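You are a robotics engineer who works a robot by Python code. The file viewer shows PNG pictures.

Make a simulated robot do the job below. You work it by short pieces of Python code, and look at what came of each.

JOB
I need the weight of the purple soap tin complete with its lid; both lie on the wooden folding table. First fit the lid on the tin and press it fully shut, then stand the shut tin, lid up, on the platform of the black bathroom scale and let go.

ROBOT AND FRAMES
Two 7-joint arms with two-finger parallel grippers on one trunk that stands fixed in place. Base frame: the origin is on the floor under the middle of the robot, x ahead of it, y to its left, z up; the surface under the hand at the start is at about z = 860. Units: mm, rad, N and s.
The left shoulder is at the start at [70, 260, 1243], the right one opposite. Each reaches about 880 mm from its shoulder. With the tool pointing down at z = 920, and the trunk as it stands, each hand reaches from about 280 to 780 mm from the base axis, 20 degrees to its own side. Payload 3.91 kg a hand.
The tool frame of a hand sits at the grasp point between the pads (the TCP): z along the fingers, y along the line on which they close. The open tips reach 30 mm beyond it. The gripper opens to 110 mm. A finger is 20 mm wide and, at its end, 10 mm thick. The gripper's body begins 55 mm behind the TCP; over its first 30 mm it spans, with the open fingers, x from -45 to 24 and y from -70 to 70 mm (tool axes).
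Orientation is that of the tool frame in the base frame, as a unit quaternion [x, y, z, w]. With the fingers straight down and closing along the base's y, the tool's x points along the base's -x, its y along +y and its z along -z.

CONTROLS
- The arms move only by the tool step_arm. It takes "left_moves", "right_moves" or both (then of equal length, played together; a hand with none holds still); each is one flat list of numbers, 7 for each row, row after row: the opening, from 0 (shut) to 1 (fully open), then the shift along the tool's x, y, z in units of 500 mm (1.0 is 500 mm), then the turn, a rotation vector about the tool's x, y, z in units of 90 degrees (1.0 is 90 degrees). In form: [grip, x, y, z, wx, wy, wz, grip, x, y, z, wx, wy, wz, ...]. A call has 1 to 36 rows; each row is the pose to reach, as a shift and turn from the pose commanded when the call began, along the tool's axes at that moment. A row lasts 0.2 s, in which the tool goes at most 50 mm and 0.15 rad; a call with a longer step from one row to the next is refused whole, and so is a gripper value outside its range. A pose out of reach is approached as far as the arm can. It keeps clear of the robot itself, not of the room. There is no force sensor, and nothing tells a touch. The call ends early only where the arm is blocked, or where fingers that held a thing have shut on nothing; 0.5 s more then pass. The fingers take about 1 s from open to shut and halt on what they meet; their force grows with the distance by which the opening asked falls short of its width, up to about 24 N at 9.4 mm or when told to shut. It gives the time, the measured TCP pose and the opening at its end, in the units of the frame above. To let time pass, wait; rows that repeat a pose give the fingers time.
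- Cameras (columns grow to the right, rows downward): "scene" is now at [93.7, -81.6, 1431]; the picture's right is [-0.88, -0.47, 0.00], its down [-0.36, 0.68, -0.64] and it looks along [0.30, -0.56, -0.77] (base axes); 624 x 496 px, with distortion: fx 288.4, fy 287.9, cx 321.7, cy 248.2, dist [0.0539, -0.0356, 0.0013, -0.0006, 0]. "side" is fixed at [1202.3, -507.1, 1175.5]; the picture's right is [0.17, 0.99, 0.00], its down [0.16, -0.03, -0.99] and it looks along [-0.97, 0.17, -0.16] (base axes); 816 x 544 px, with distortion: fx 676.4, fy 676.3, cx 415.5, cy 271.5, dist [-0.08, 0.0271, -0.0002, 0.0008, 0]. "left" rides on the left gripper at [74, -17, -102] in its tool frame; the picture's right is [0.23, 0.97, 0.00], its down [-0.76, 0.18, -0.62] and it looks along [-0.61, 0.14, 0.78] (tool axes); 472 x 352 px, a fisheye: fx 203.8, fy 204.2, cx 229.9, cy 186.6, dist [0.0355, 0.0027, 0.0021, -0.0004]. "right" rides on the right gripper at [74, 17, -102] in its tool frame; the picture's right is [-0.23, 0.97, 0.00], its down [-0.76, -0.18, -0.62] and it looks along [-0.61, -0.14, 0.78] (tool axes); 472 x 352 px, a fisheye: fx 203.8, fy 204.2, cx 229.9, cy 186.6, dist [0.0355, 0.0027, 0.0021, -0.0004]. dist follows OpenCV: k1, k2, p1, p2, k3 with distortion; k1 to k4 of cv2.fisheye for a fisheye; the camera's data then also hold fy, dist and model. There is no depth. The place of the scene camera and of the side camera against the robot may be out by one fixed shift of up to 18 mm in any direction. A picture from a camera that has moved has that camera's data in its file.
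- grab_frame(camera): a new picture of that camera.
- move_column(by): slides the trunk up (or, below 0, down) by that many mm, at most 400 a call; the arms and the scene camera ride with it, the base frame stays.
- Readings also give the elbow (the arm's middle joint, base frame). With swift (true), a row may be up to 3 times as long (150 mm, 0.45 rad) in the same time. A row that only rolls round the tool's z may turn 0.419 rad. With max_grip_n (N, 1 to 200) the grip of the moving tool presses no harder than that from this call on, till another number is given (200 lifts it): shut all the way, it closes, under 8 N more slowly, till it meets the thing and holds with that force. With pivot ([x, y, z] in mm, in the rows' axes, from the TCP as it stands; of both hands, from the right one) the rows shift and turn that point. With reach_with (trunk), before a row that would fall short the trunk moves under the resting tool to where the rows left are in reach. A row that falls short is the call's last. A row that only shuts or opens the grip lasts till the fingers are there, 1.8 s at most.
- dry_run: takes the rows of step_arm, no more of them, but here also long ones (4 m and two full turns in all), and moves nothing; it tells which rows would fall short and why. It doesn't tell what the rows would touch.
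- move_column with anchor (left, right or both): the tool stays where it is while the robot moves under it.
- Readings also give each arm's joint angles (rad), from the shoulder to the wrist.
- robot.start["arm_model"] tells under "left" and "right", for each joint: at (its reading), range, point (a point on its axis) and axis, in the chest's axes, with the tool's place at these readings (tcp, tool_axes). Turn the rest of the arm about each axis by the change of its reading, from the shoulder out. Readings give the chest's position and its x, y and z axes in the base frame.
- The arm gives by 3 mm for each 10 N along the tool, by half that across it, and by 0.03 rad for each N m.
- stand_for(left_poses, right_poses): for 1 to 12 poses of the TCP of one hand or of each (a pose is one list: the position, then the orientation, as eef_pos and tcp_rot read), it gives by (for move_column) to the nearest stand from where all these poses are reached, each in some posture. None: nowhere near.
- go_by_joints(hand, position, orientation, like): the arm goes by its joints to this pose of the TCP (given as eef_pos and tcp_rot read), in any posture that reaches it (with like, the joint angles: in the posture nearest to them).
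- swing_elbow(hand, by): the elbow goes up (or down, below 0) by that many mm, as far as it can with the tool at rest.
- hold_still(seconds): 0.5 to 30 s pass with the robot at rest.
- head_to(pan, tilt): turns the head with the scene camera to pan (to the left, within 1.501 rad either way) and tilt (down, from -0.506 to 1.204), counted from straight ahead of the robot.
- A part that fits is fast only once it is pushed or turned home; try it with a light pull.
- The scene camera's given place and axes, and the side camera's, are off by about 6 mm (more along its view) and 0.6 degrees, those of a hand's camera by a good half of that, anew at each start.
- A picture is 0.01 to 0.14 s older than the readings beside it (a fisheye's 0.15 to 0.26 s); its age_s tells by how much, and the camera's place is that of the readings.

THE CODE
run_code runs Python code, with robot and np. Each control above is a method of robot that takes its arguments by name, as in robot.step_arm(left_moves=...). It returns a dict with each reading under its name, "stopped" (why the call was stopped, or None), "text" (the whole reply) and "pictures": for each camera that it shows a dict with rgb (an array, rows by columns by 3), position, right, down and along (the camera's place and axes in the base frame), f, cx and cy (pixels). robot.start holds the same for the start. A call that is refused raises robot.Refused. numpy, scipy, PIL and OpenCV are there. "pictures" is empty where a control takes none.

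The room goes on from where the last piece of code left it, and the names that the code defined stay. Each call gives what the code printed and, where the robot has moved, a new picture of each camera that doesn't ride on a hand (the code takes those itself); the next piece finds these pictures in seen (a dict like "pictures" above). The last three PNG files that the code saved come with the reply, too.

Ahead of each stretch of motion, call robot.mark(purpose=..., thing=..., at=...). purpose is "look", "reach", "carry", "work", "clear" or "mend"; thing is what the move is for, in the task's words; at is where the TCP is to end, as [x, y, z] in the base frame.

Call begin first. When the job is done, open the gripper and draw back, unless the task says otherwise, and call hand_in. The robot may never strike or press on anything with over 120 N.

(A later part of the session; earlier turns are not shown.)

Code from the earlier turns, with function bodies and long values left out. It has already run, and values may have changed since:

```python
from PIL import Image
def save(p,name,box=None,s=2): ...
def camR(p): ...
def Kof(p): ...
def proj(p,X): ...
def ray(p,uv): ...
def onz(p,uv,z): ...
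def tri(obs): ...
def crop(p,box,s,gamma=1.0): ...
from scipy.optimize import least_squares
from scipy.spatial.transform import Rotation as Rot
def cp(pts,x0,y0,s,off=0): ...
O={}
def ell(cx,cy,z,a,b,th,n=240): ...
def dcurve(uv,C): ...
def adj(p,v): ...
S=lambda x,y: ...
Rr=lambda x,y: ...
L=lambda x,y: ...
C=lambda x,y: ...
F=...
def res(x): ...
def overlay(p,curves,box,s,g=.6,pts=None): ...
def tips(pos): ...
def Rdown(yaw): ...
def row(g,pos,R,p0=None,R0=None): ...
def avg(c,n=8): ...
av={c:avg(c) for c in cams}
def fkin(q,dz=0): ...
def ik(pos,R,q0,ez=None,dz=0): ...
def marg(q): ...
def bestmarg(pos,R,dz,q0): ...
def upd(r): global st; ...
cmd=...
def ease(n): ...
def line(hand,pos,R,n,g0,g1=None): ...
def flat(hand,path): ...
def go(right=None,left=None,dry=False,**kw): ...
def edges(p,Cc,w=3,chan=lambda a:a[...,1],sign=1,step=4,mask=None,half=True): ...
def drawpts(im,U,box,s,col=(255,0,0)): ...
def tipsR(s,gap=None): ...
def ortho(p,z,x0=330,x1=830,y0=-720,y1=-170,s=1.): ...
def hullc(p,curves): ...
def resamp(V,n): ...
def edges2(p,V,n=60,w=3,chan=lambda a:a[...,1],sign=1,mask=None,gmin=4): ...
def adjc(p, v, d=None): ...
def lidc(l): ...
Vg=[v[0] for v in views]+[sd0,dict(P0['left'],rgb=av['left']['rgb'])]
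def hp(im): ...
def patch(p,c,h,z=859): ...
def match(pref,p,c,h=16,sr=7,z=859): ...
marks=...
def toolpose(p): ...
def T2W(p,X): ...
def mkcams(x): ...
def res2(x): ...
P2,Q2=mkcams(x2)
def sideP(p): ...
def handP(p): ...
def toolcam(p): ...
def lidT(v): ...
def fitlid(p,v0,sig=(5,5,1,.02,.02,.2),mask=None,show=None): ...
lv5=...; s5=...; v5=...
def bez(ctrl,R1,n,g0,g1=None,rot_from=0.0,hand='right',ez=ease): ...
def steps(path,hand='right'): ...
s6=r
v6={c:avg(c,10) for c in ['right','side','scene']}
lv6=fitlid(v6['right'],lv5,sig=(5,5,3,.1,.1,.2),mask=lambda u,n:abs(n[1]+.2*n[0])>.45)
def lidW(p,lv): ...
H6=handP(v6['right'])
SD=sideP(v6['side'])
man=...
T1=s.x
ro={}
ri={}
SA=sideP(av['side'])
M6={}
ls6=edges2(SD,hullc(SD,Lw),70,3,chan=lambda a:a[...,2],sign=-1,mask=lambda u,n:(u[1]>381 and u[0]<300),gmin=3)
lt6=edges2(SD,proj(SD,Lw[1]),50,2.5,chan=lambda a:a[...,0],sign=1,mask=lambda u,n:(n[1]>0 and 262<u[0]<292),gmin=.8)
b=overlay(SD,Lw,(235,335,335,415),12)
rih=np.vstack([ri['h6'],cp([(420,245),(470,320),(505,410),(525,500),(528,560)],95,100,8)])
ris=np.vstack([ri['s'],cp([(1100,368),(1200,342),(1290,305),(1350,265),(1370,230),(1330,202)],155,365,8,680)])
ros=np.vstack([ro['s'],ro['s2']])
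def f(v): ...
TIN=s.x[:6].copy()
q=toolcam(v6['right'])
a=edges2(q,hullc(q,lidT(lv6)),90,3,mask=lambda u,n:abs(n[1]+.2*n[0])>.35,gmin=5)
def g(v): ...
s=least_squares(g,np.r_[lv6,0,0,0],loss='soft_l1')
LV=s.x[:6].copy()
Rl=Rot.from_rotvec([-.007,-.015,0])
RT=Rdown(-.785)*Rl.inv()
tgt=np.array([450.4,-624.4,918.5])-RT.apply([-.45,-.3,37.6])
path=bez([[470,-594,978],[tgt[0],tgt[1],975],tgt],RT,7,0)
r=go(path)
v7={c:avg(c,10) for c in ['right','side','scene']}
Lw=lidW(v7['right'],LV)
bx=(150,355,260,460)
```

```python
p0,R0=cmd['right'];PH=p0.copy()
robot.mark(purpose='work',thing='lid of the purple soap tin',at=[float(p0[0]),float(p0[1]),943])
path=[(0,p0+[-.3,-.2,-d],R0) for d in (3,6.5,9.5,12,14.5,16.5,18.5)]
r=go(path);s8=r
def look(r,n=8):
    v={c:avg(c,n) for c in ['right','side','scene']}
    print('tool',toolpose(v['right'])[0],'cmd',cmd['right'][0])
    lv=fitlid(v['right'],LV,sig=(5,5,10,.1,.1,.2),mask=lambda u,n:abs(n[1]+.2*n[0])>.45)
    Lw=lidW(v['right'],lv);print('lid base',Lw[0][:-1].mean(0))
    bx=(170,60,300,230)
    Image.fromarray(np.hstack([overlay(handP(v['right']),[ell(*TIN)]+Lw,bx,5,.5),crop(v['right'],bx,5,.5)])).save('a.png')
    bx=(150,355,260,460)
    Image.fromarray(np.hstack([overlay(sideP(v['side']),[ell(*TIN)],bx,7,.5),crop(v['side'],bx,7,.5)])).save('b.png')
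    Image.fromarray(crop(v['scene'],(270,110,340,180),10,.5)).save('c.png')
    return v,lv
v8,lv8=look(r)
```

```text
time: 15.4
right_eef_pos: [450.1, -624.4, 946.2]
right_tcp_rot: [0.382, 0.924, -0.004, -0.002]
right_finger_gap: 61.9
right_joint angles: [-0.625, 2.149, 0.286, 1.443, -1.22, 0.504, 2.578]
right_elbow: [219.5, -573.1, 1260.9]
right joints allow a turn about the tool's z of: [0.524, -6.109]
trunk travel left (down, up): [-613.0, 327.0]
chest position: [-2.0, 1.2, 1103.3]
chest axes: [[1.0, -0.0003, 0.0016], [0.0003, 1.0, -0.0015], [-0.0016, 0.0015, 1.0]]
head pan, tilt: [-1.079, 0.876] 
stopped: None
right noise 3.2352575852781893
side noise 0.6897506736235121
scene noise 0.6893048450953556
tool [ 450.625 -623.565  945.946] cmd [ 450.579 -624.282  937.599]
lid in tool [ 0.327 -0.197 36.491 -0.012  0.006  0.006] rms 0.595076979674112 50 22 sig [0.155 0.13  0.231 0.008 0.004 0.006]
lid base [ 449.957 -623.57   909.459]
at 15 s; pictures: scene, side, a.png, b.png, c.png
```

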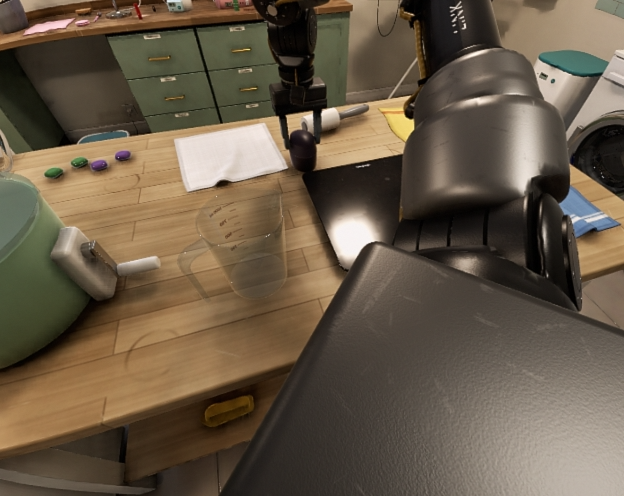

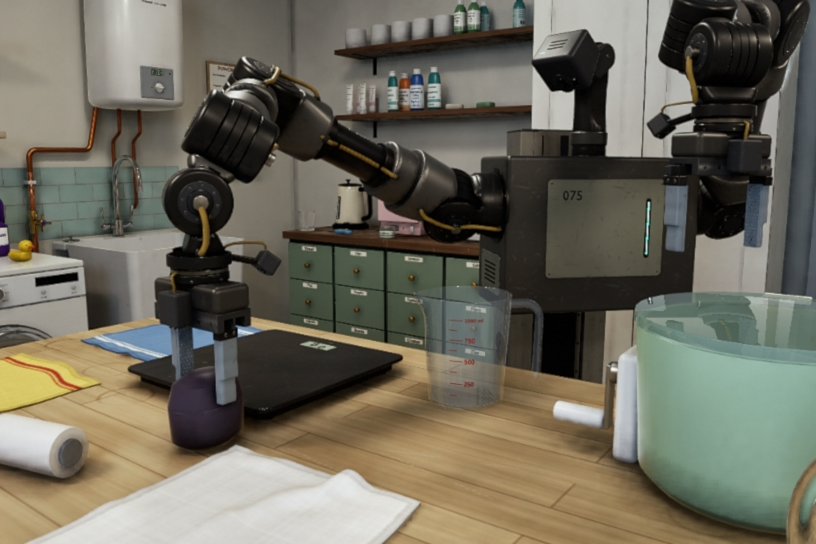

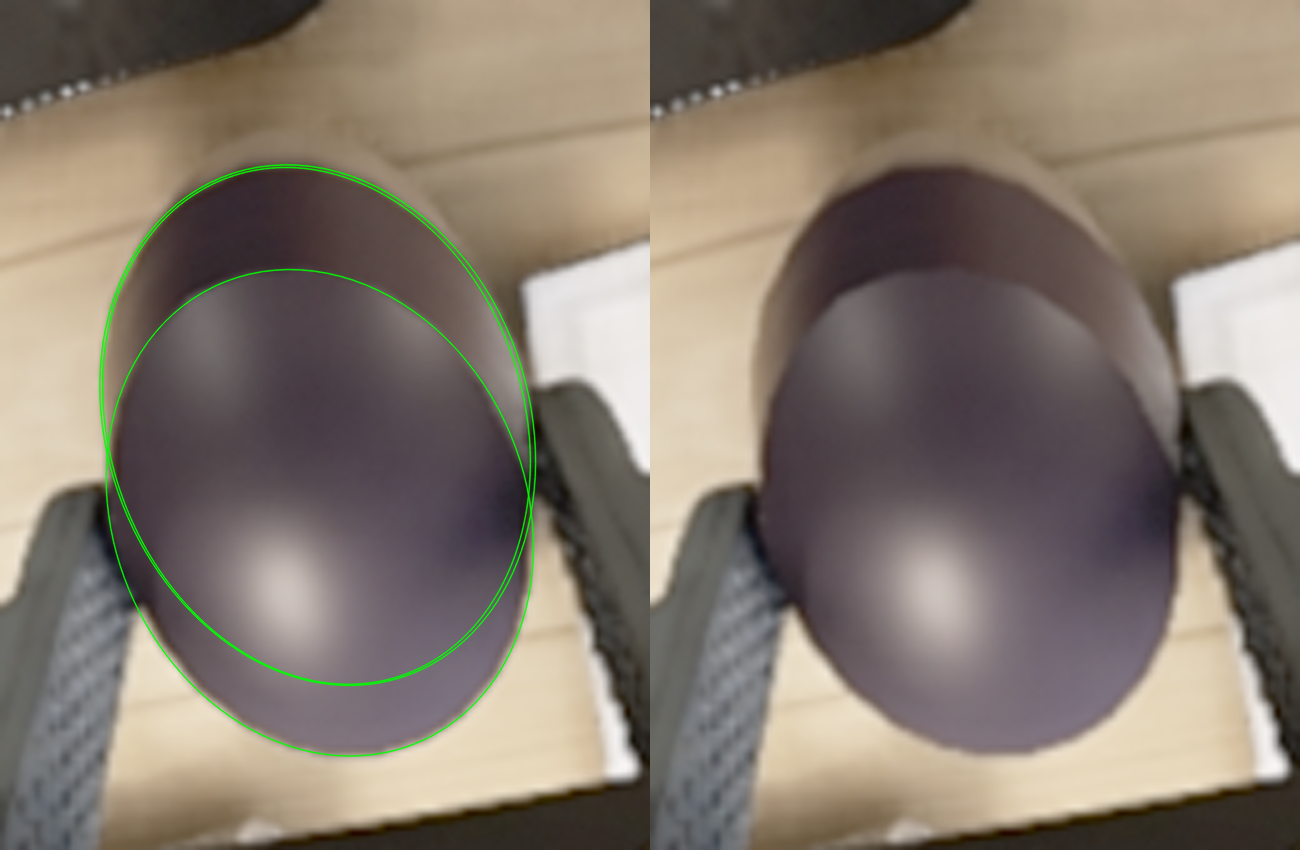

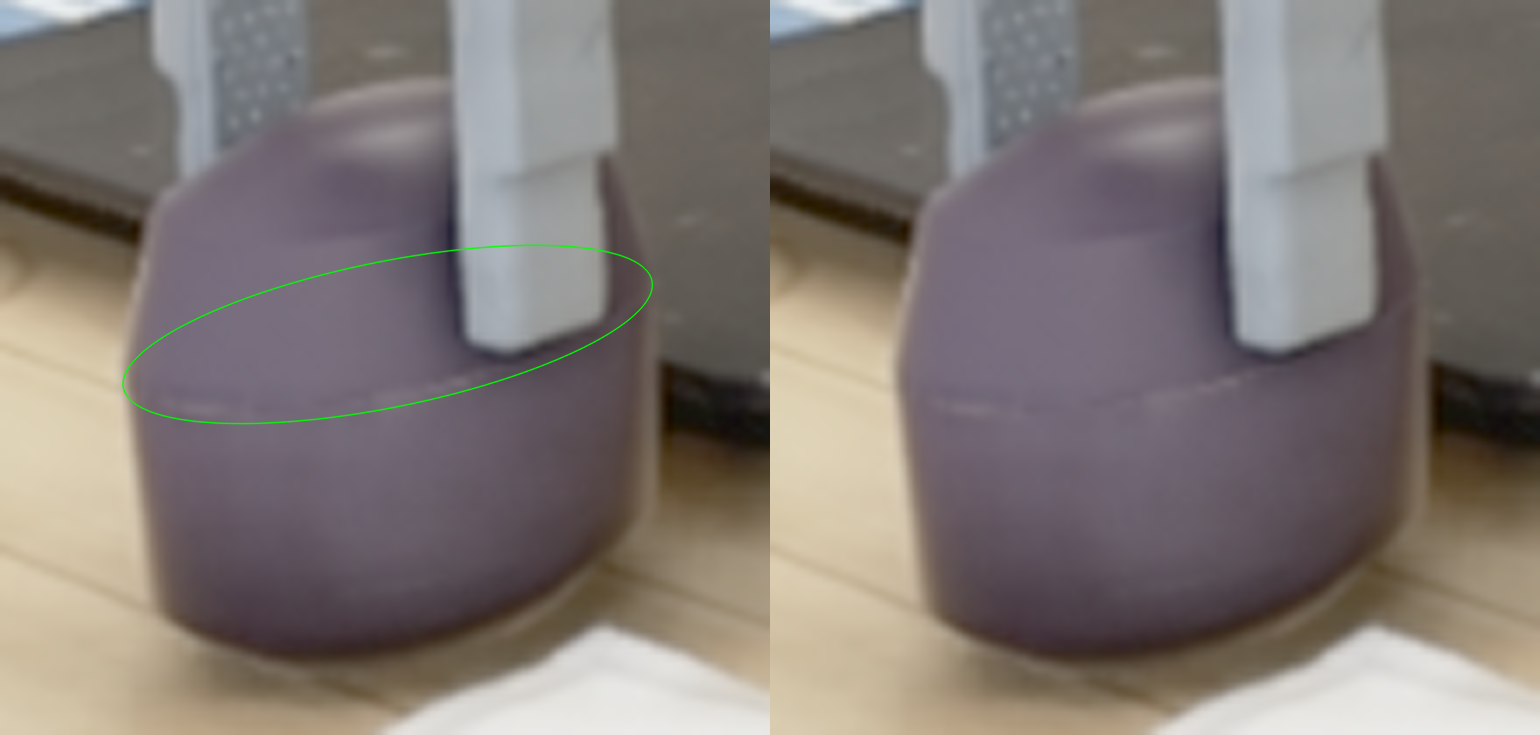

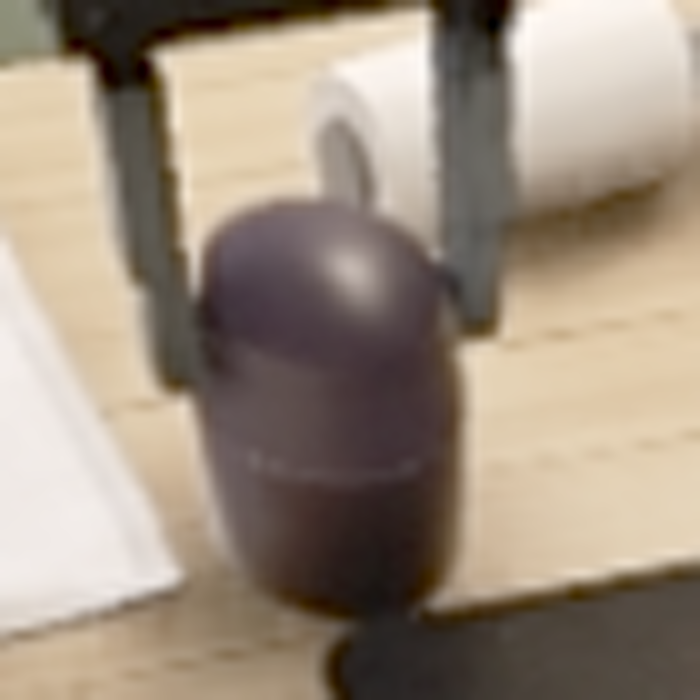

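```python
p0,R0=cmd['right']
robot.mark(purpose='work',thing='lid of the purple soap tin',at=[float(p0[0]),float(p0[1]),958])
path=[(0,p0+[0,0,d],R0) for d in (4,8,12,16.5,21.5)]
r=go(path);s9=r
v9,lv9=look(r)
```

```text
time: 16.8
right_eef_pos: [451.9, -625.7, 959.8]
right_tcp_rot: [0.38, 0.925, 0.0, -0.005]
right_finger_gap: 61.9
right_joint angles: [-0.595, 2.161, 0.279, 1.435, -1.246, 0.534, 2.56]
right_elbow: [217.1, -568.8, 1269.2]
right joints allow a turn about the tool's z of: [0.524, -5.934]
trunk travel left (down, up): [-613.0, 327.0]
chest position: [0.3, -0.7, 1104.5]
chest axes: [[1.0, 0.0001, -0.0002], [-0.0001, 1.0, 0.0004], [0.0002, -0.0004, 1.0]]
head pan, tilt: [-1.079, 0.876] 
stopped: None
right noise 3.4268401064573704
side noise 0.6899752142864448
scene noise 0.6896002032832801
tool [ 450.763 -622.81   958.498] cmd [ 450.579 -624.282  959.099]
lid in tool [ 0.328 -0.172 36.475 -0.012  0.004  0.008] rms 0.8127800519637479 50 22 sig [0.161 0.133 0.237 0.008 0.004 0.006]
lid base [ 449.994 -622.496  922.031]
at 17 s; pictures: scene, side, a.png, b.png, c.png
```

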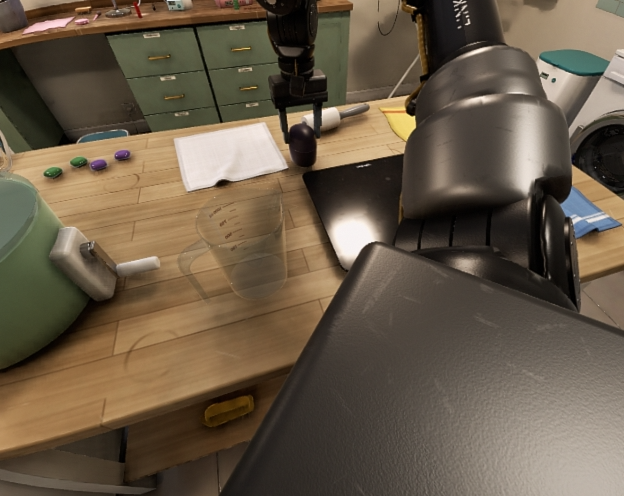

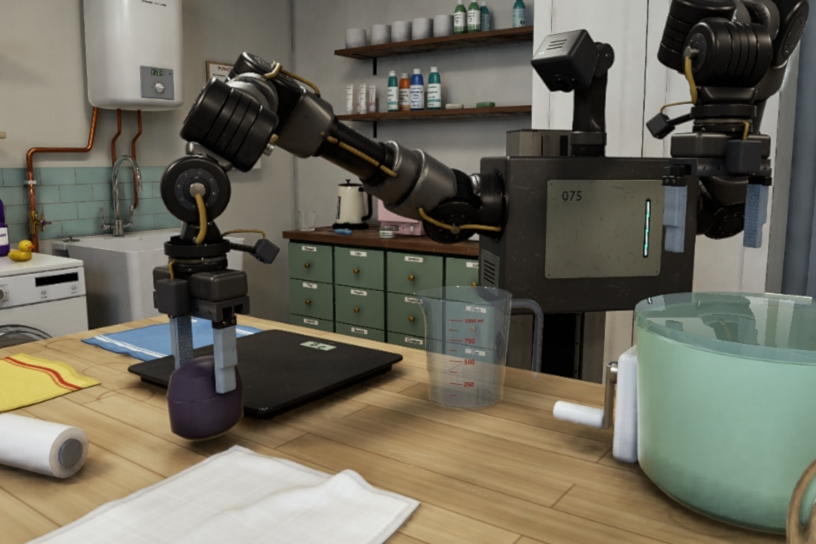

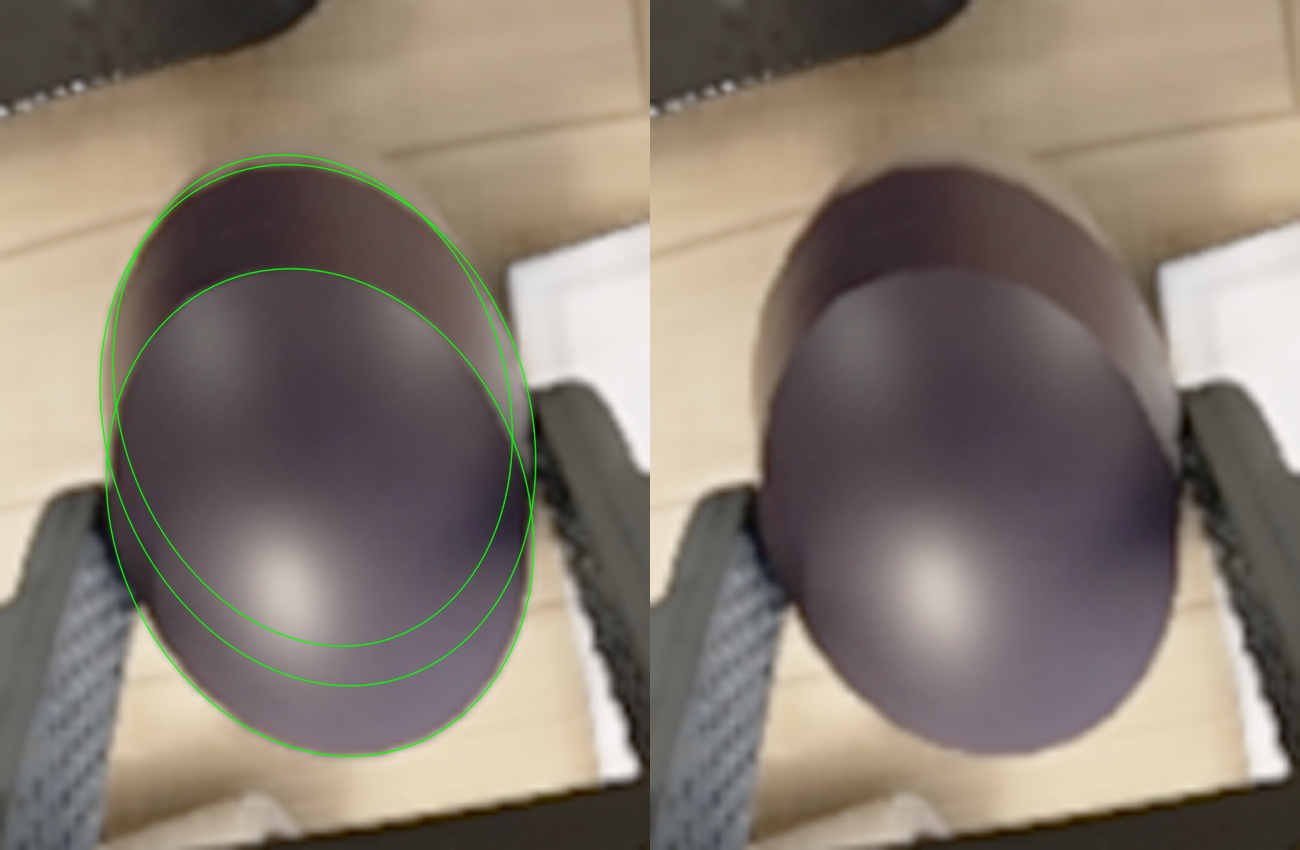

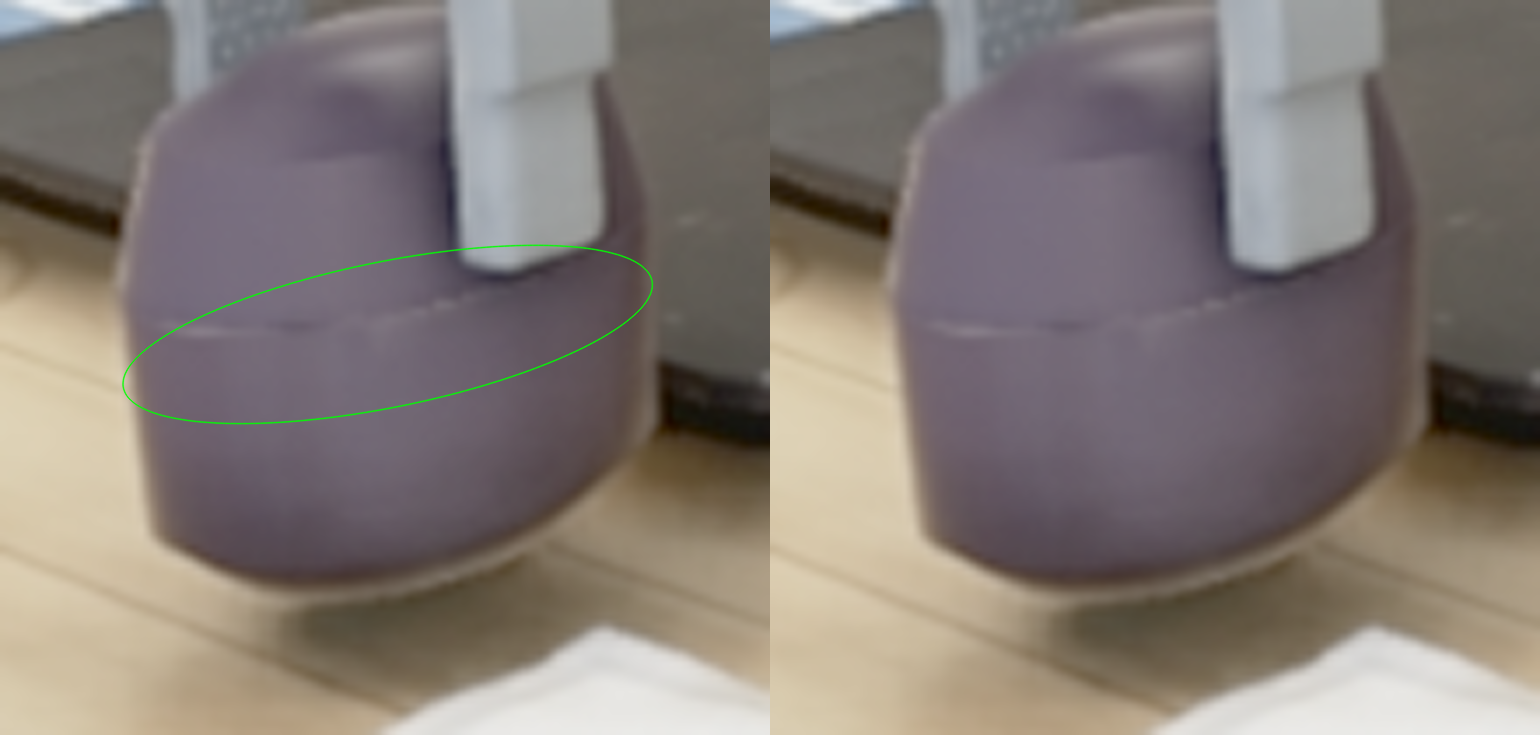

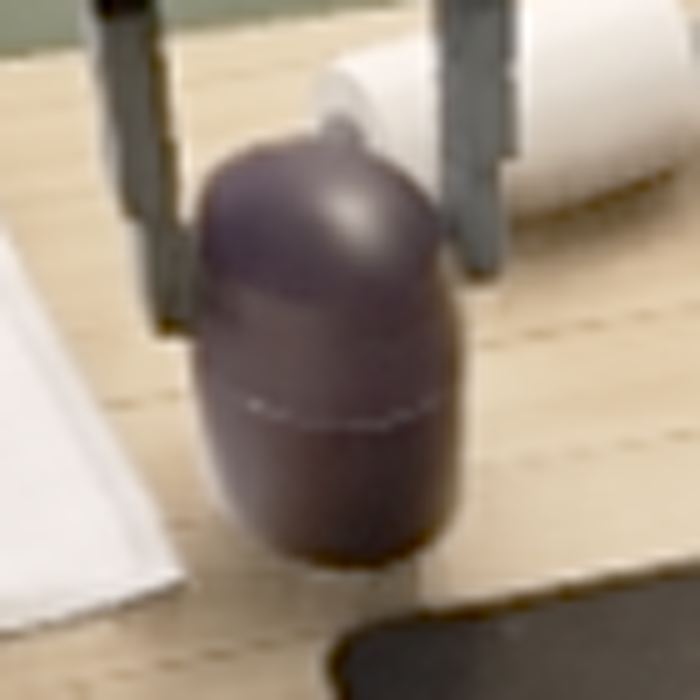

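```python
for k in('s1','s2','s3'): print(k,tri([(P2[0],F[k]['right']),(P2[4],F[k]['side'])]))
print('corner chip',tri([(H6,cp([(388,260)],60,40,5)[0]),(SD,cp([(795,762)],150,300,7)[0])]))
print('spot',tri([(H6,cp([(246,216)],60,40,5)[0]),(SD,cp([(672,703)],150,300,7)[0])]))
sc=onz(P2[4],[S(70,205),S(520,86),S(925,168),S(490,338)],883);print(sc,sc.mean(0))
RP=Rot.from_quat([0.382,0.924,-0.0035,-0.003])
p0,R0=cmd['right'];PL=np.array([226,-568,969.3])
path=bez([p0+[0,0,55],[400,-611,1008],[250,-574,1008],[226,-568,1000],[226,-568,982],PL],RP,14,0)
print(steps(path));print(np.array([p for g,p,R in path]));go(path,dry=True)
```

```text
s1 (array([ 238.812, -634.544,  883.293]), [array([-0.1,  0.1]), array([0.2, 0.1])])
s2 (array([ 207.362, -658.604,  883.289]), [array([-0.3,  0.1]), array([0.4, 0.2])])
s3 (array([ 306.983, -655.788,  884.115]), [array([-0.2,  0.1]), array([0.3, 0.1])])
corner chip (array([ 414.851, -567.53 ,  885.546]), [array([ 3.7, -3.8]), array([-3.9, -1.7])])
spot (array([ 382.519, -585.975,  883.354]), [array([-0.1,  0.1]), array([0.1, 0.1])])
[[ 220.248 -772.93   883.   ]
 [   9.435 -565.439  883.   ]
 [ 217.638 -354.719  883.   ]
 [ 427.606 -562.541  883.   ]] [ 218.732 -563.907  883.   ]
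[(10.4, 0.0), (13.1, 0.001), (17.1, 0.001), (25.2, 0.001), (34.3, 0.001), (39.8, 0.001), (39.0, 0.001), (32.5, 0.001), (22.9, 0.001), (14.0, 0.001), (8.3, 0.001), (5.8, 0.001), (4.3, 0.001), (2.7, 0.0)]
[[ 449.643 -624.038  969.44 ]
 [ 444.554 -622.725  981.493]
 [ 431.598 -619.416  992.166]
 [ 408.295 -613.515  999.724]
 [ 375.263 -605.206 1003.75 ]
 [ 336.684 -595.548 1004.606]
 [ 298.845 -586.109 1002.891]
 [ 267.541 -578.319  999.166]
 [ 245.869 -572.935  993.967]
 [ 233.581 -569.883  987.915]
 [ 228.114 -568.526  981.759]
 [ 226.358 -568.089  976.261]
 [ 226.021 -568.005  972.009]
 [ 226.    -568.     969.3  ]]
every row is in reach
at 17 s; pictures: scene, side
```

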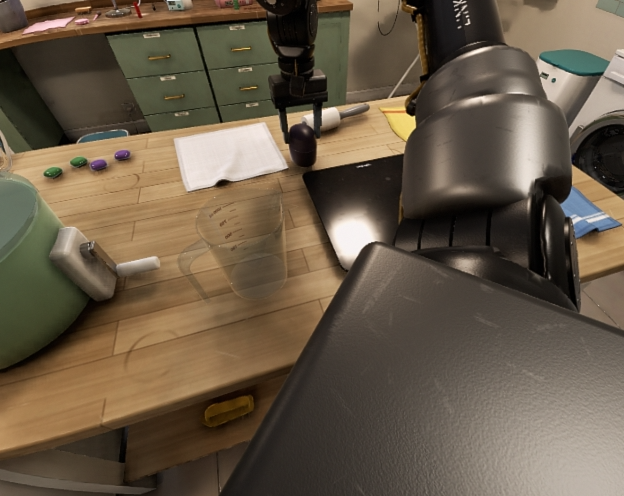

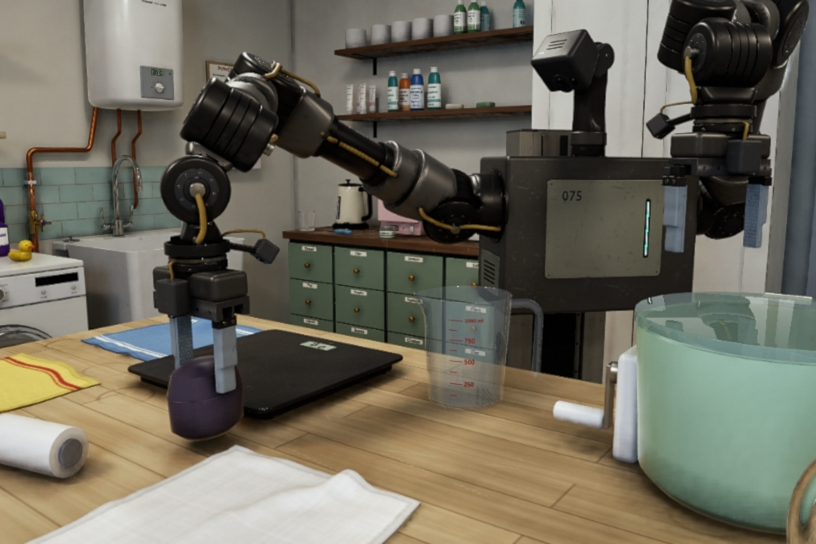

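```python
robot.mark(purpose='carry',thing='shut purple soap tin',at=[float(v) for v in PL])
r=go(path);s10=r
v10={c:avg(c,8) for c in ['right','side']}
print('tool',toolpose(v10['right'])[0],'cmd',cmd['right'][0])
Image.fromarray(crop(v10['right'],(0,0,472,352),3,.6)).save('a.png')
Image.fromarray(crop(v10['side'],(200,285,360,395),8,.55)).save('b.png')
Image.fromarray(np.vstack([crop(v9['side'],(295,335,345,357),20,.8),crop(v10['side'],(295,335,345,357),20,.8)])).save('c.png')
```

```text
time: 19.8
right_eef_pos: [226.4, -568.3, 971.4]
right_tcp_rot: [0.381, 0.925, -0.004, -0.003]
right_finger_gap: 61.9
right_joint angles: [0.48, 2.213, -0.604, 2.272, -1.176, 0.4, 2.793]
right_elbow: [-6.6, -572.4, 1306.0]
right joints allow a turn about the tool's z of: [0.175, -5.76]
trunk travel left (down, up): [-613.0, 327.0]
chest position: [0.0, -0.3, 1104.6]
chest axes: [[1.0, 0.0, 0.0001], [0.0, 1.0, 0.0], [-0.0001, 0.0, 1.0]]
head pan, tilt: [-1.079, 0.876] 
stopped: None
right noise 3.468658689411018
side noise 0.6897185808114735
tool [ 225.582 -567.815  971.512] cmd [ 226.  -568.   969.3]
at 20 s; pictures: scene, side, a.png, b.png, c.png
```

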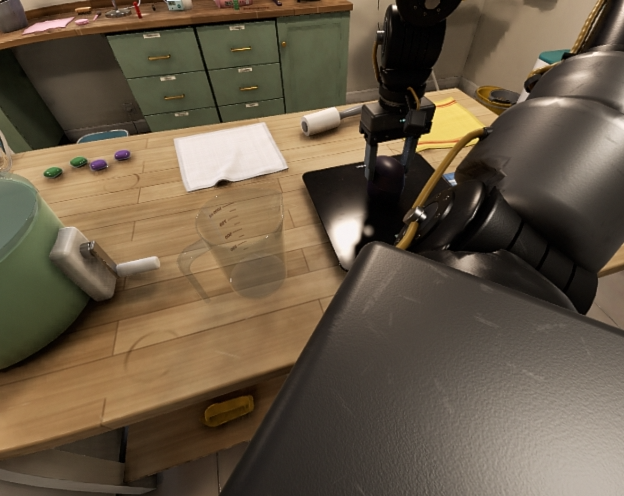

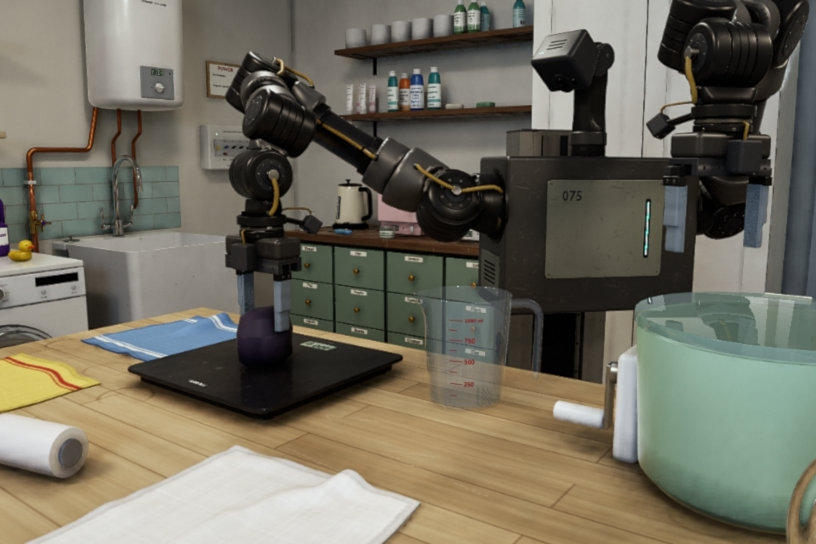

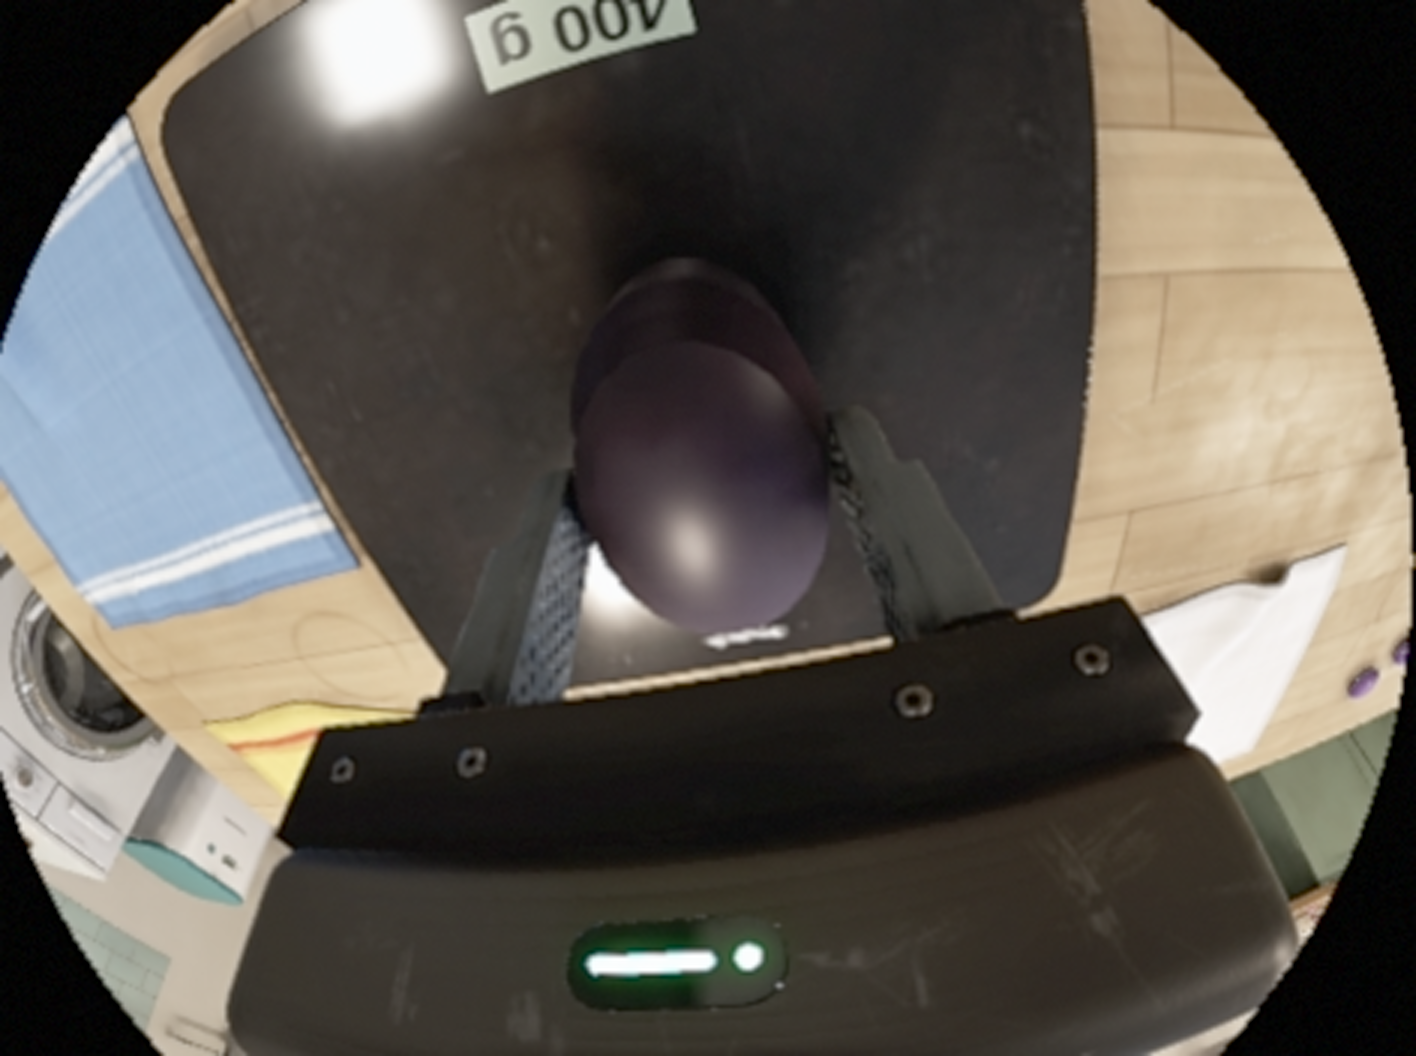

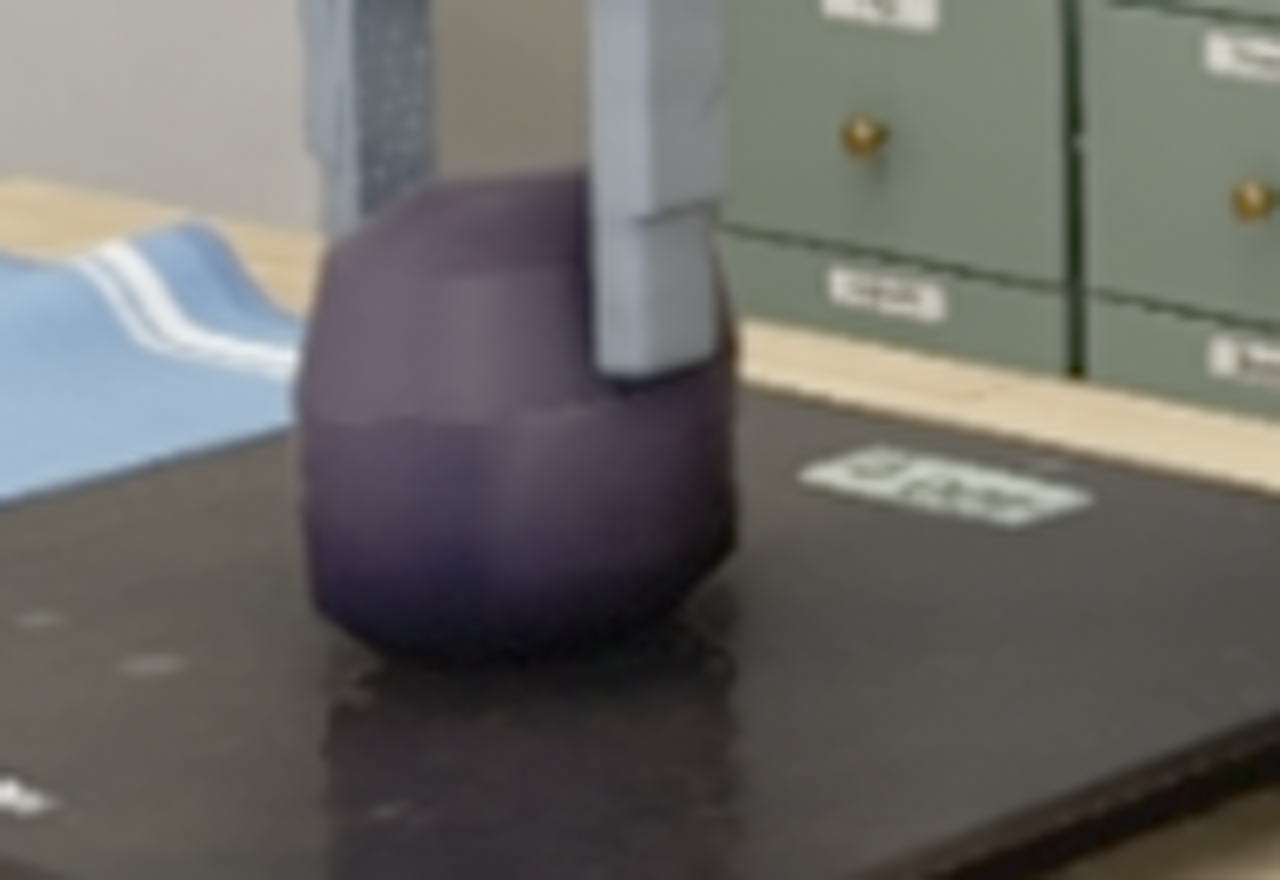

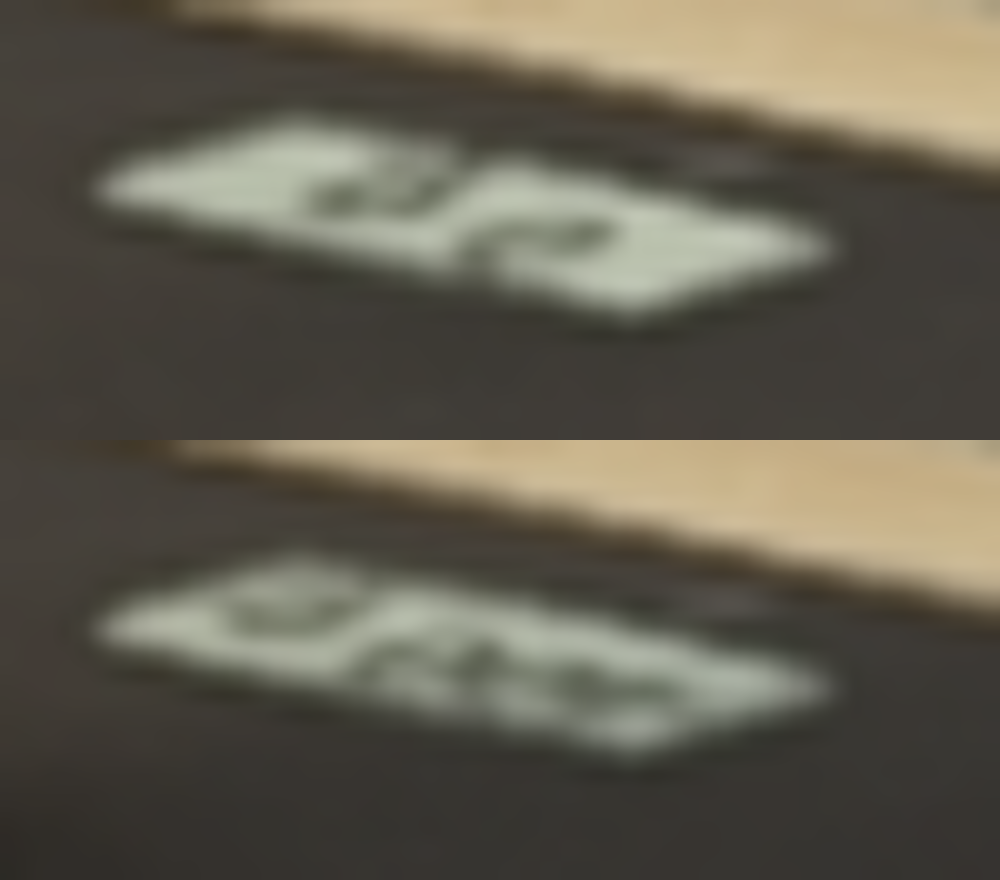

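```python
p0,R0=cmd['right'];END=p0+[0,0,115]
path=[(.7,p0+[0,0,.7],R0),(.85,p0+[0,0,1.2],R0),(.95,p0+[0,0,1.5],R0),(1,p0+[0,0,2],R0)]+[(1,p0+[0,0,d],R0) for d in (12,35,65,92,108,115)]
t=robot.dry_run(right_moves=flat('right',path))['text'];print(t)
if 'every row' in t:
    robot.mark(purpose='clear',thing='shut purple soap tin',at=[float(v) for v in END])
    r=go([(.9,p0,R0)])
    if r['right_finger_gap']>85:
        r=go(path[4:])
v11={c:avg(c,8) for c in ['right','side']}
Image.fromarray(crop(v11['right'],(0,0,472,352),3,.6)[::-1,::-1]).save('a.png')
Image.fromarray(crop(v11['side'],(200,285,360,395),8,.55)).save('b.png')
d=np.abs(v11['side']['rgb']-av['side']['rgb']).clip(0,85)*3
Image.fromarray(d.astype(np.uint8)).save('c.png')
```

```text
every row is in reach
time: 20.7
right_eef_pos: [225.7, -569.2, 968.4]
right_tcp_rot: [0.381, 0.925, -0.004, -0.003]
right_finger_gap: 98.8
right_joint angles: [0.48, 2.21, -0.609, 2.276, -1.175, 0.393, 2.794]
right_elbow: [-5.1, -574.1, 1304.6]
right joints allow a turn about the tool's z of: [0.175, -5.76]
trunk travel left (down, up): [-613.0, 327.0]
chest position: [0.1, -0.4, 1104.4]
chest axes: [[1.0, 0.0, 0.0], [0.0, 1.0, 0.0], [0.0, 0.0, 1.0]]
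head pan, tilt: [-1.079, 0.876] 
stopped: None
time: 22.3
right_eef_pos: [225.6, -568.8, 1082.7]
right_tcp_rot: [0.38, 0.925, -0.004, -0.003]
right_finger_gap: 109.7
right_joint angles: [0.433, 2.423, -0.407, 2.129, -1.264, 0.716, 2.658]
right_elbow: [-21.4, -518.3, 1364.4]
right joints allow a turn about the tool's z of: [0.349, -5.585]
trunk travel left (down, up): [-613.0, 327.0]
chest position: [0.2, -0.5, 1104.4]
chest axes: [[1.0, 0.0, -0.0001], [0.0, 1.0, 0.0002], [0.0001, -0.0002, 1.0]]
head pan, tilt: [-1.079, 0.876] 
stopped: None
right noise 2.210513430515552
side noise 0.6894970793878256
at 22 s; pictures: scene, side, a.png, b.png, c.png
```

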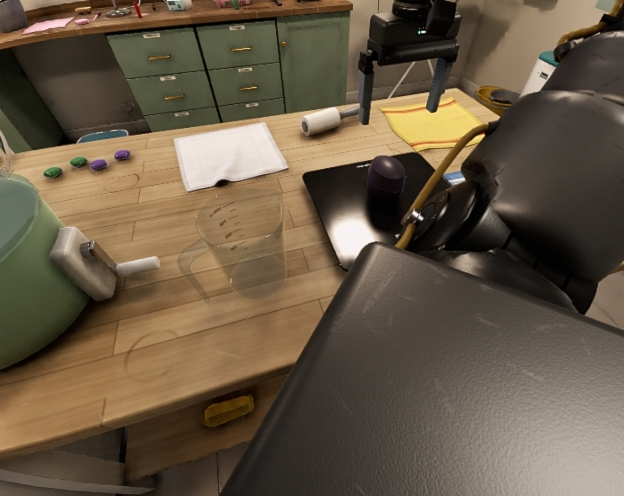

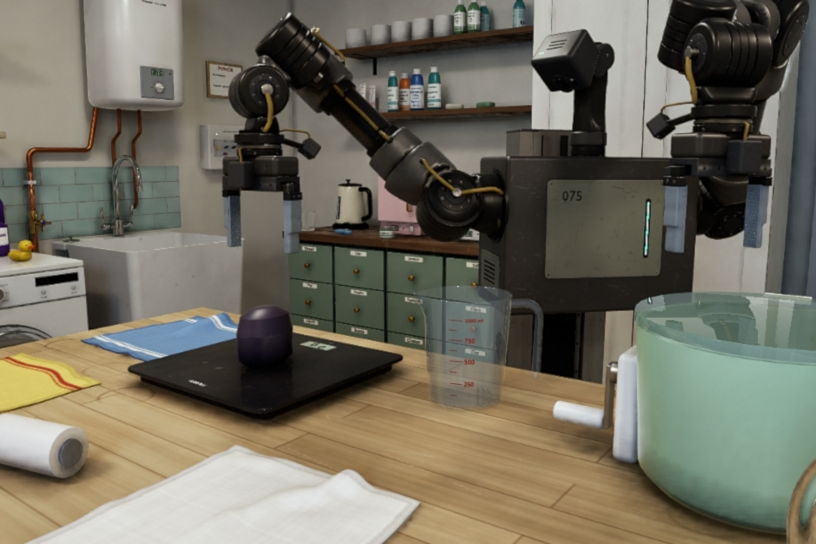

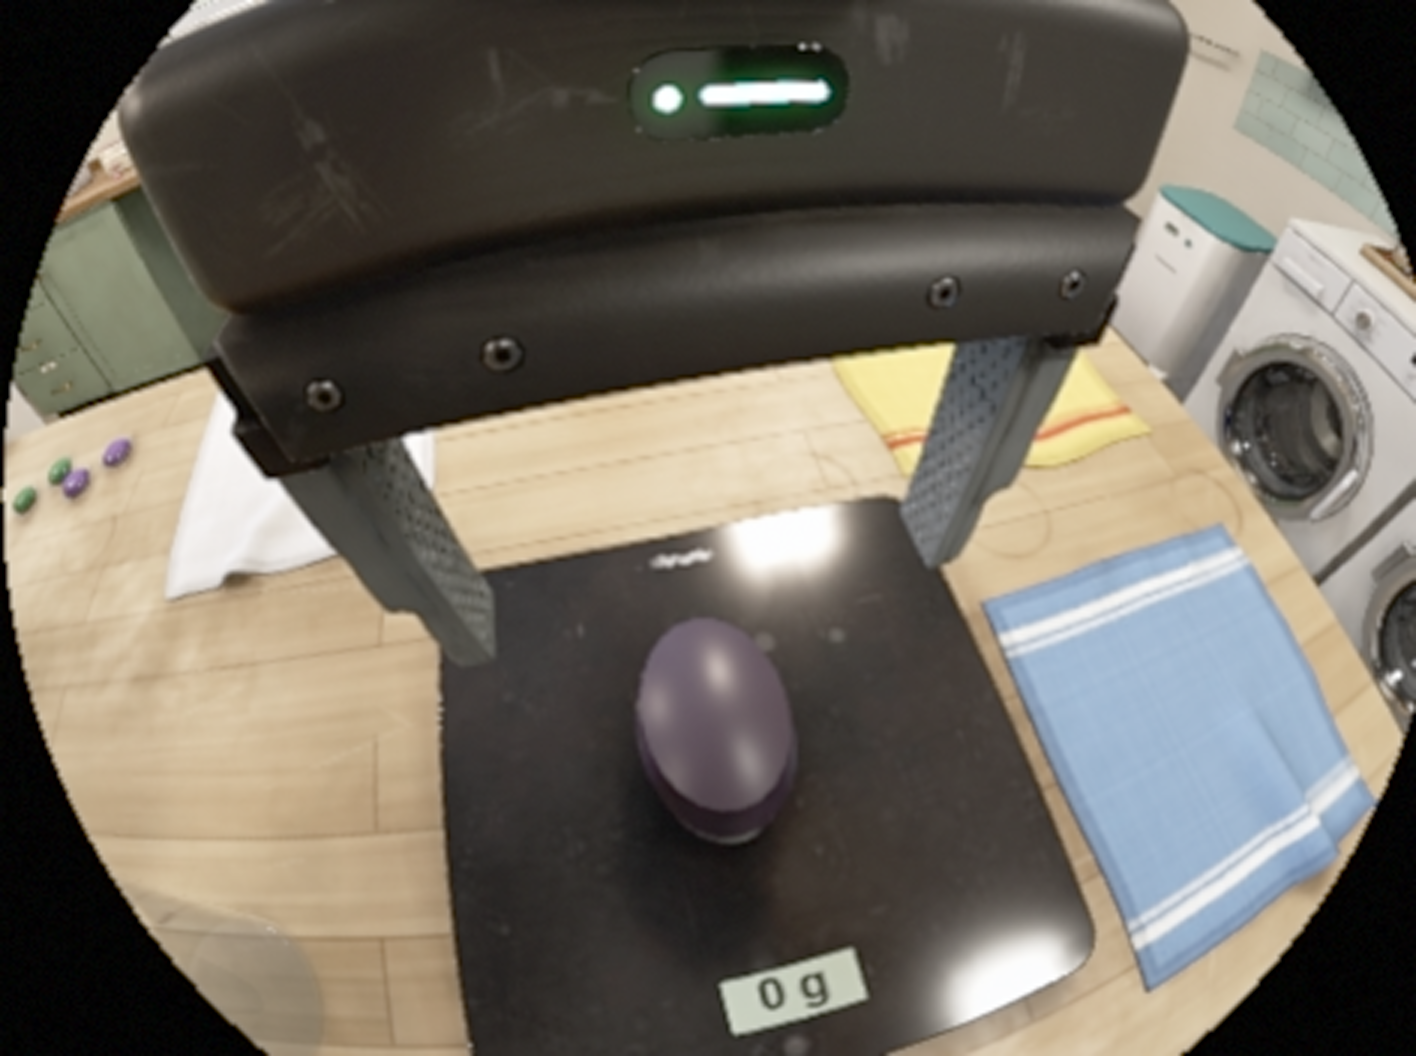

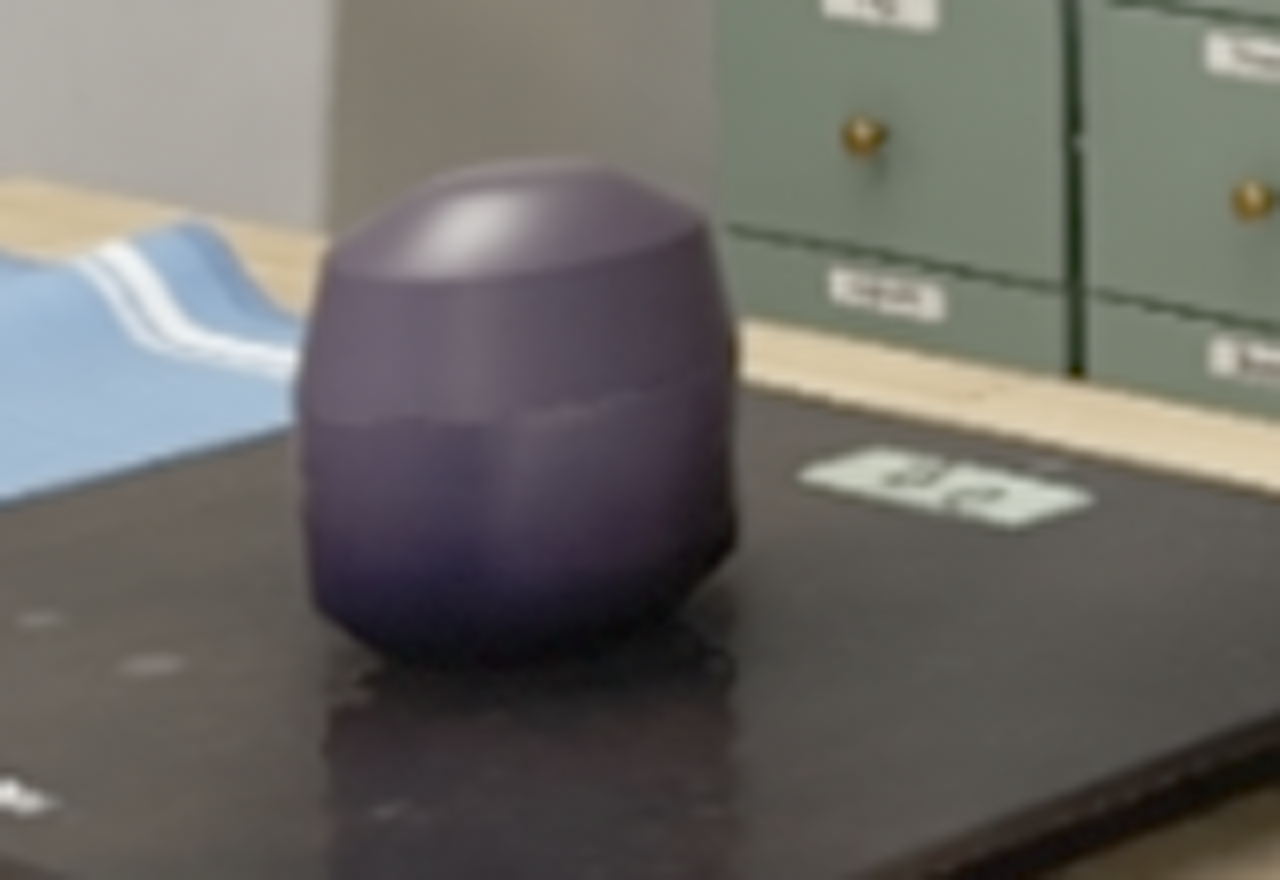

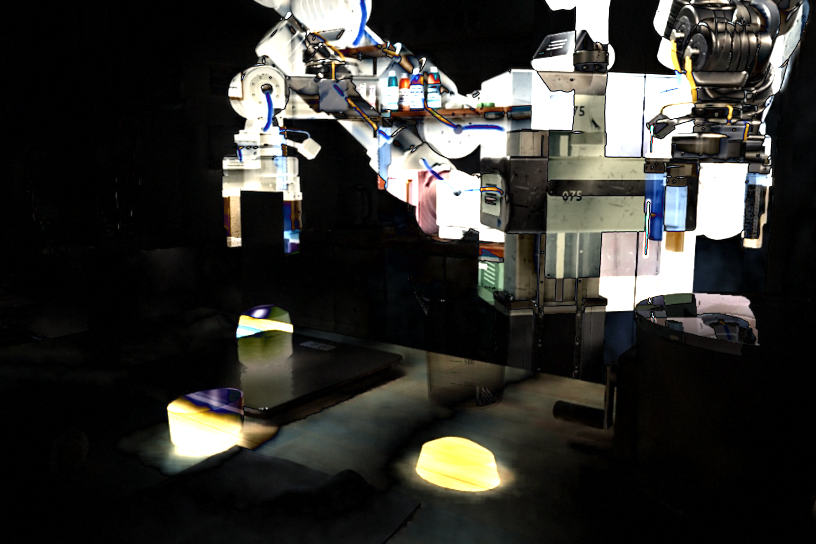

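```python
r=robot.hold_still(seconds=1.5)
v=avg('right',4)
Image.fromarray(crop(v,(130,0,340,170),4,.6)[::-1,::-1]).save('a.png')
```

```text
right noise 5.285996097673363
at 24 s; pictures: scene, side, a.png
```

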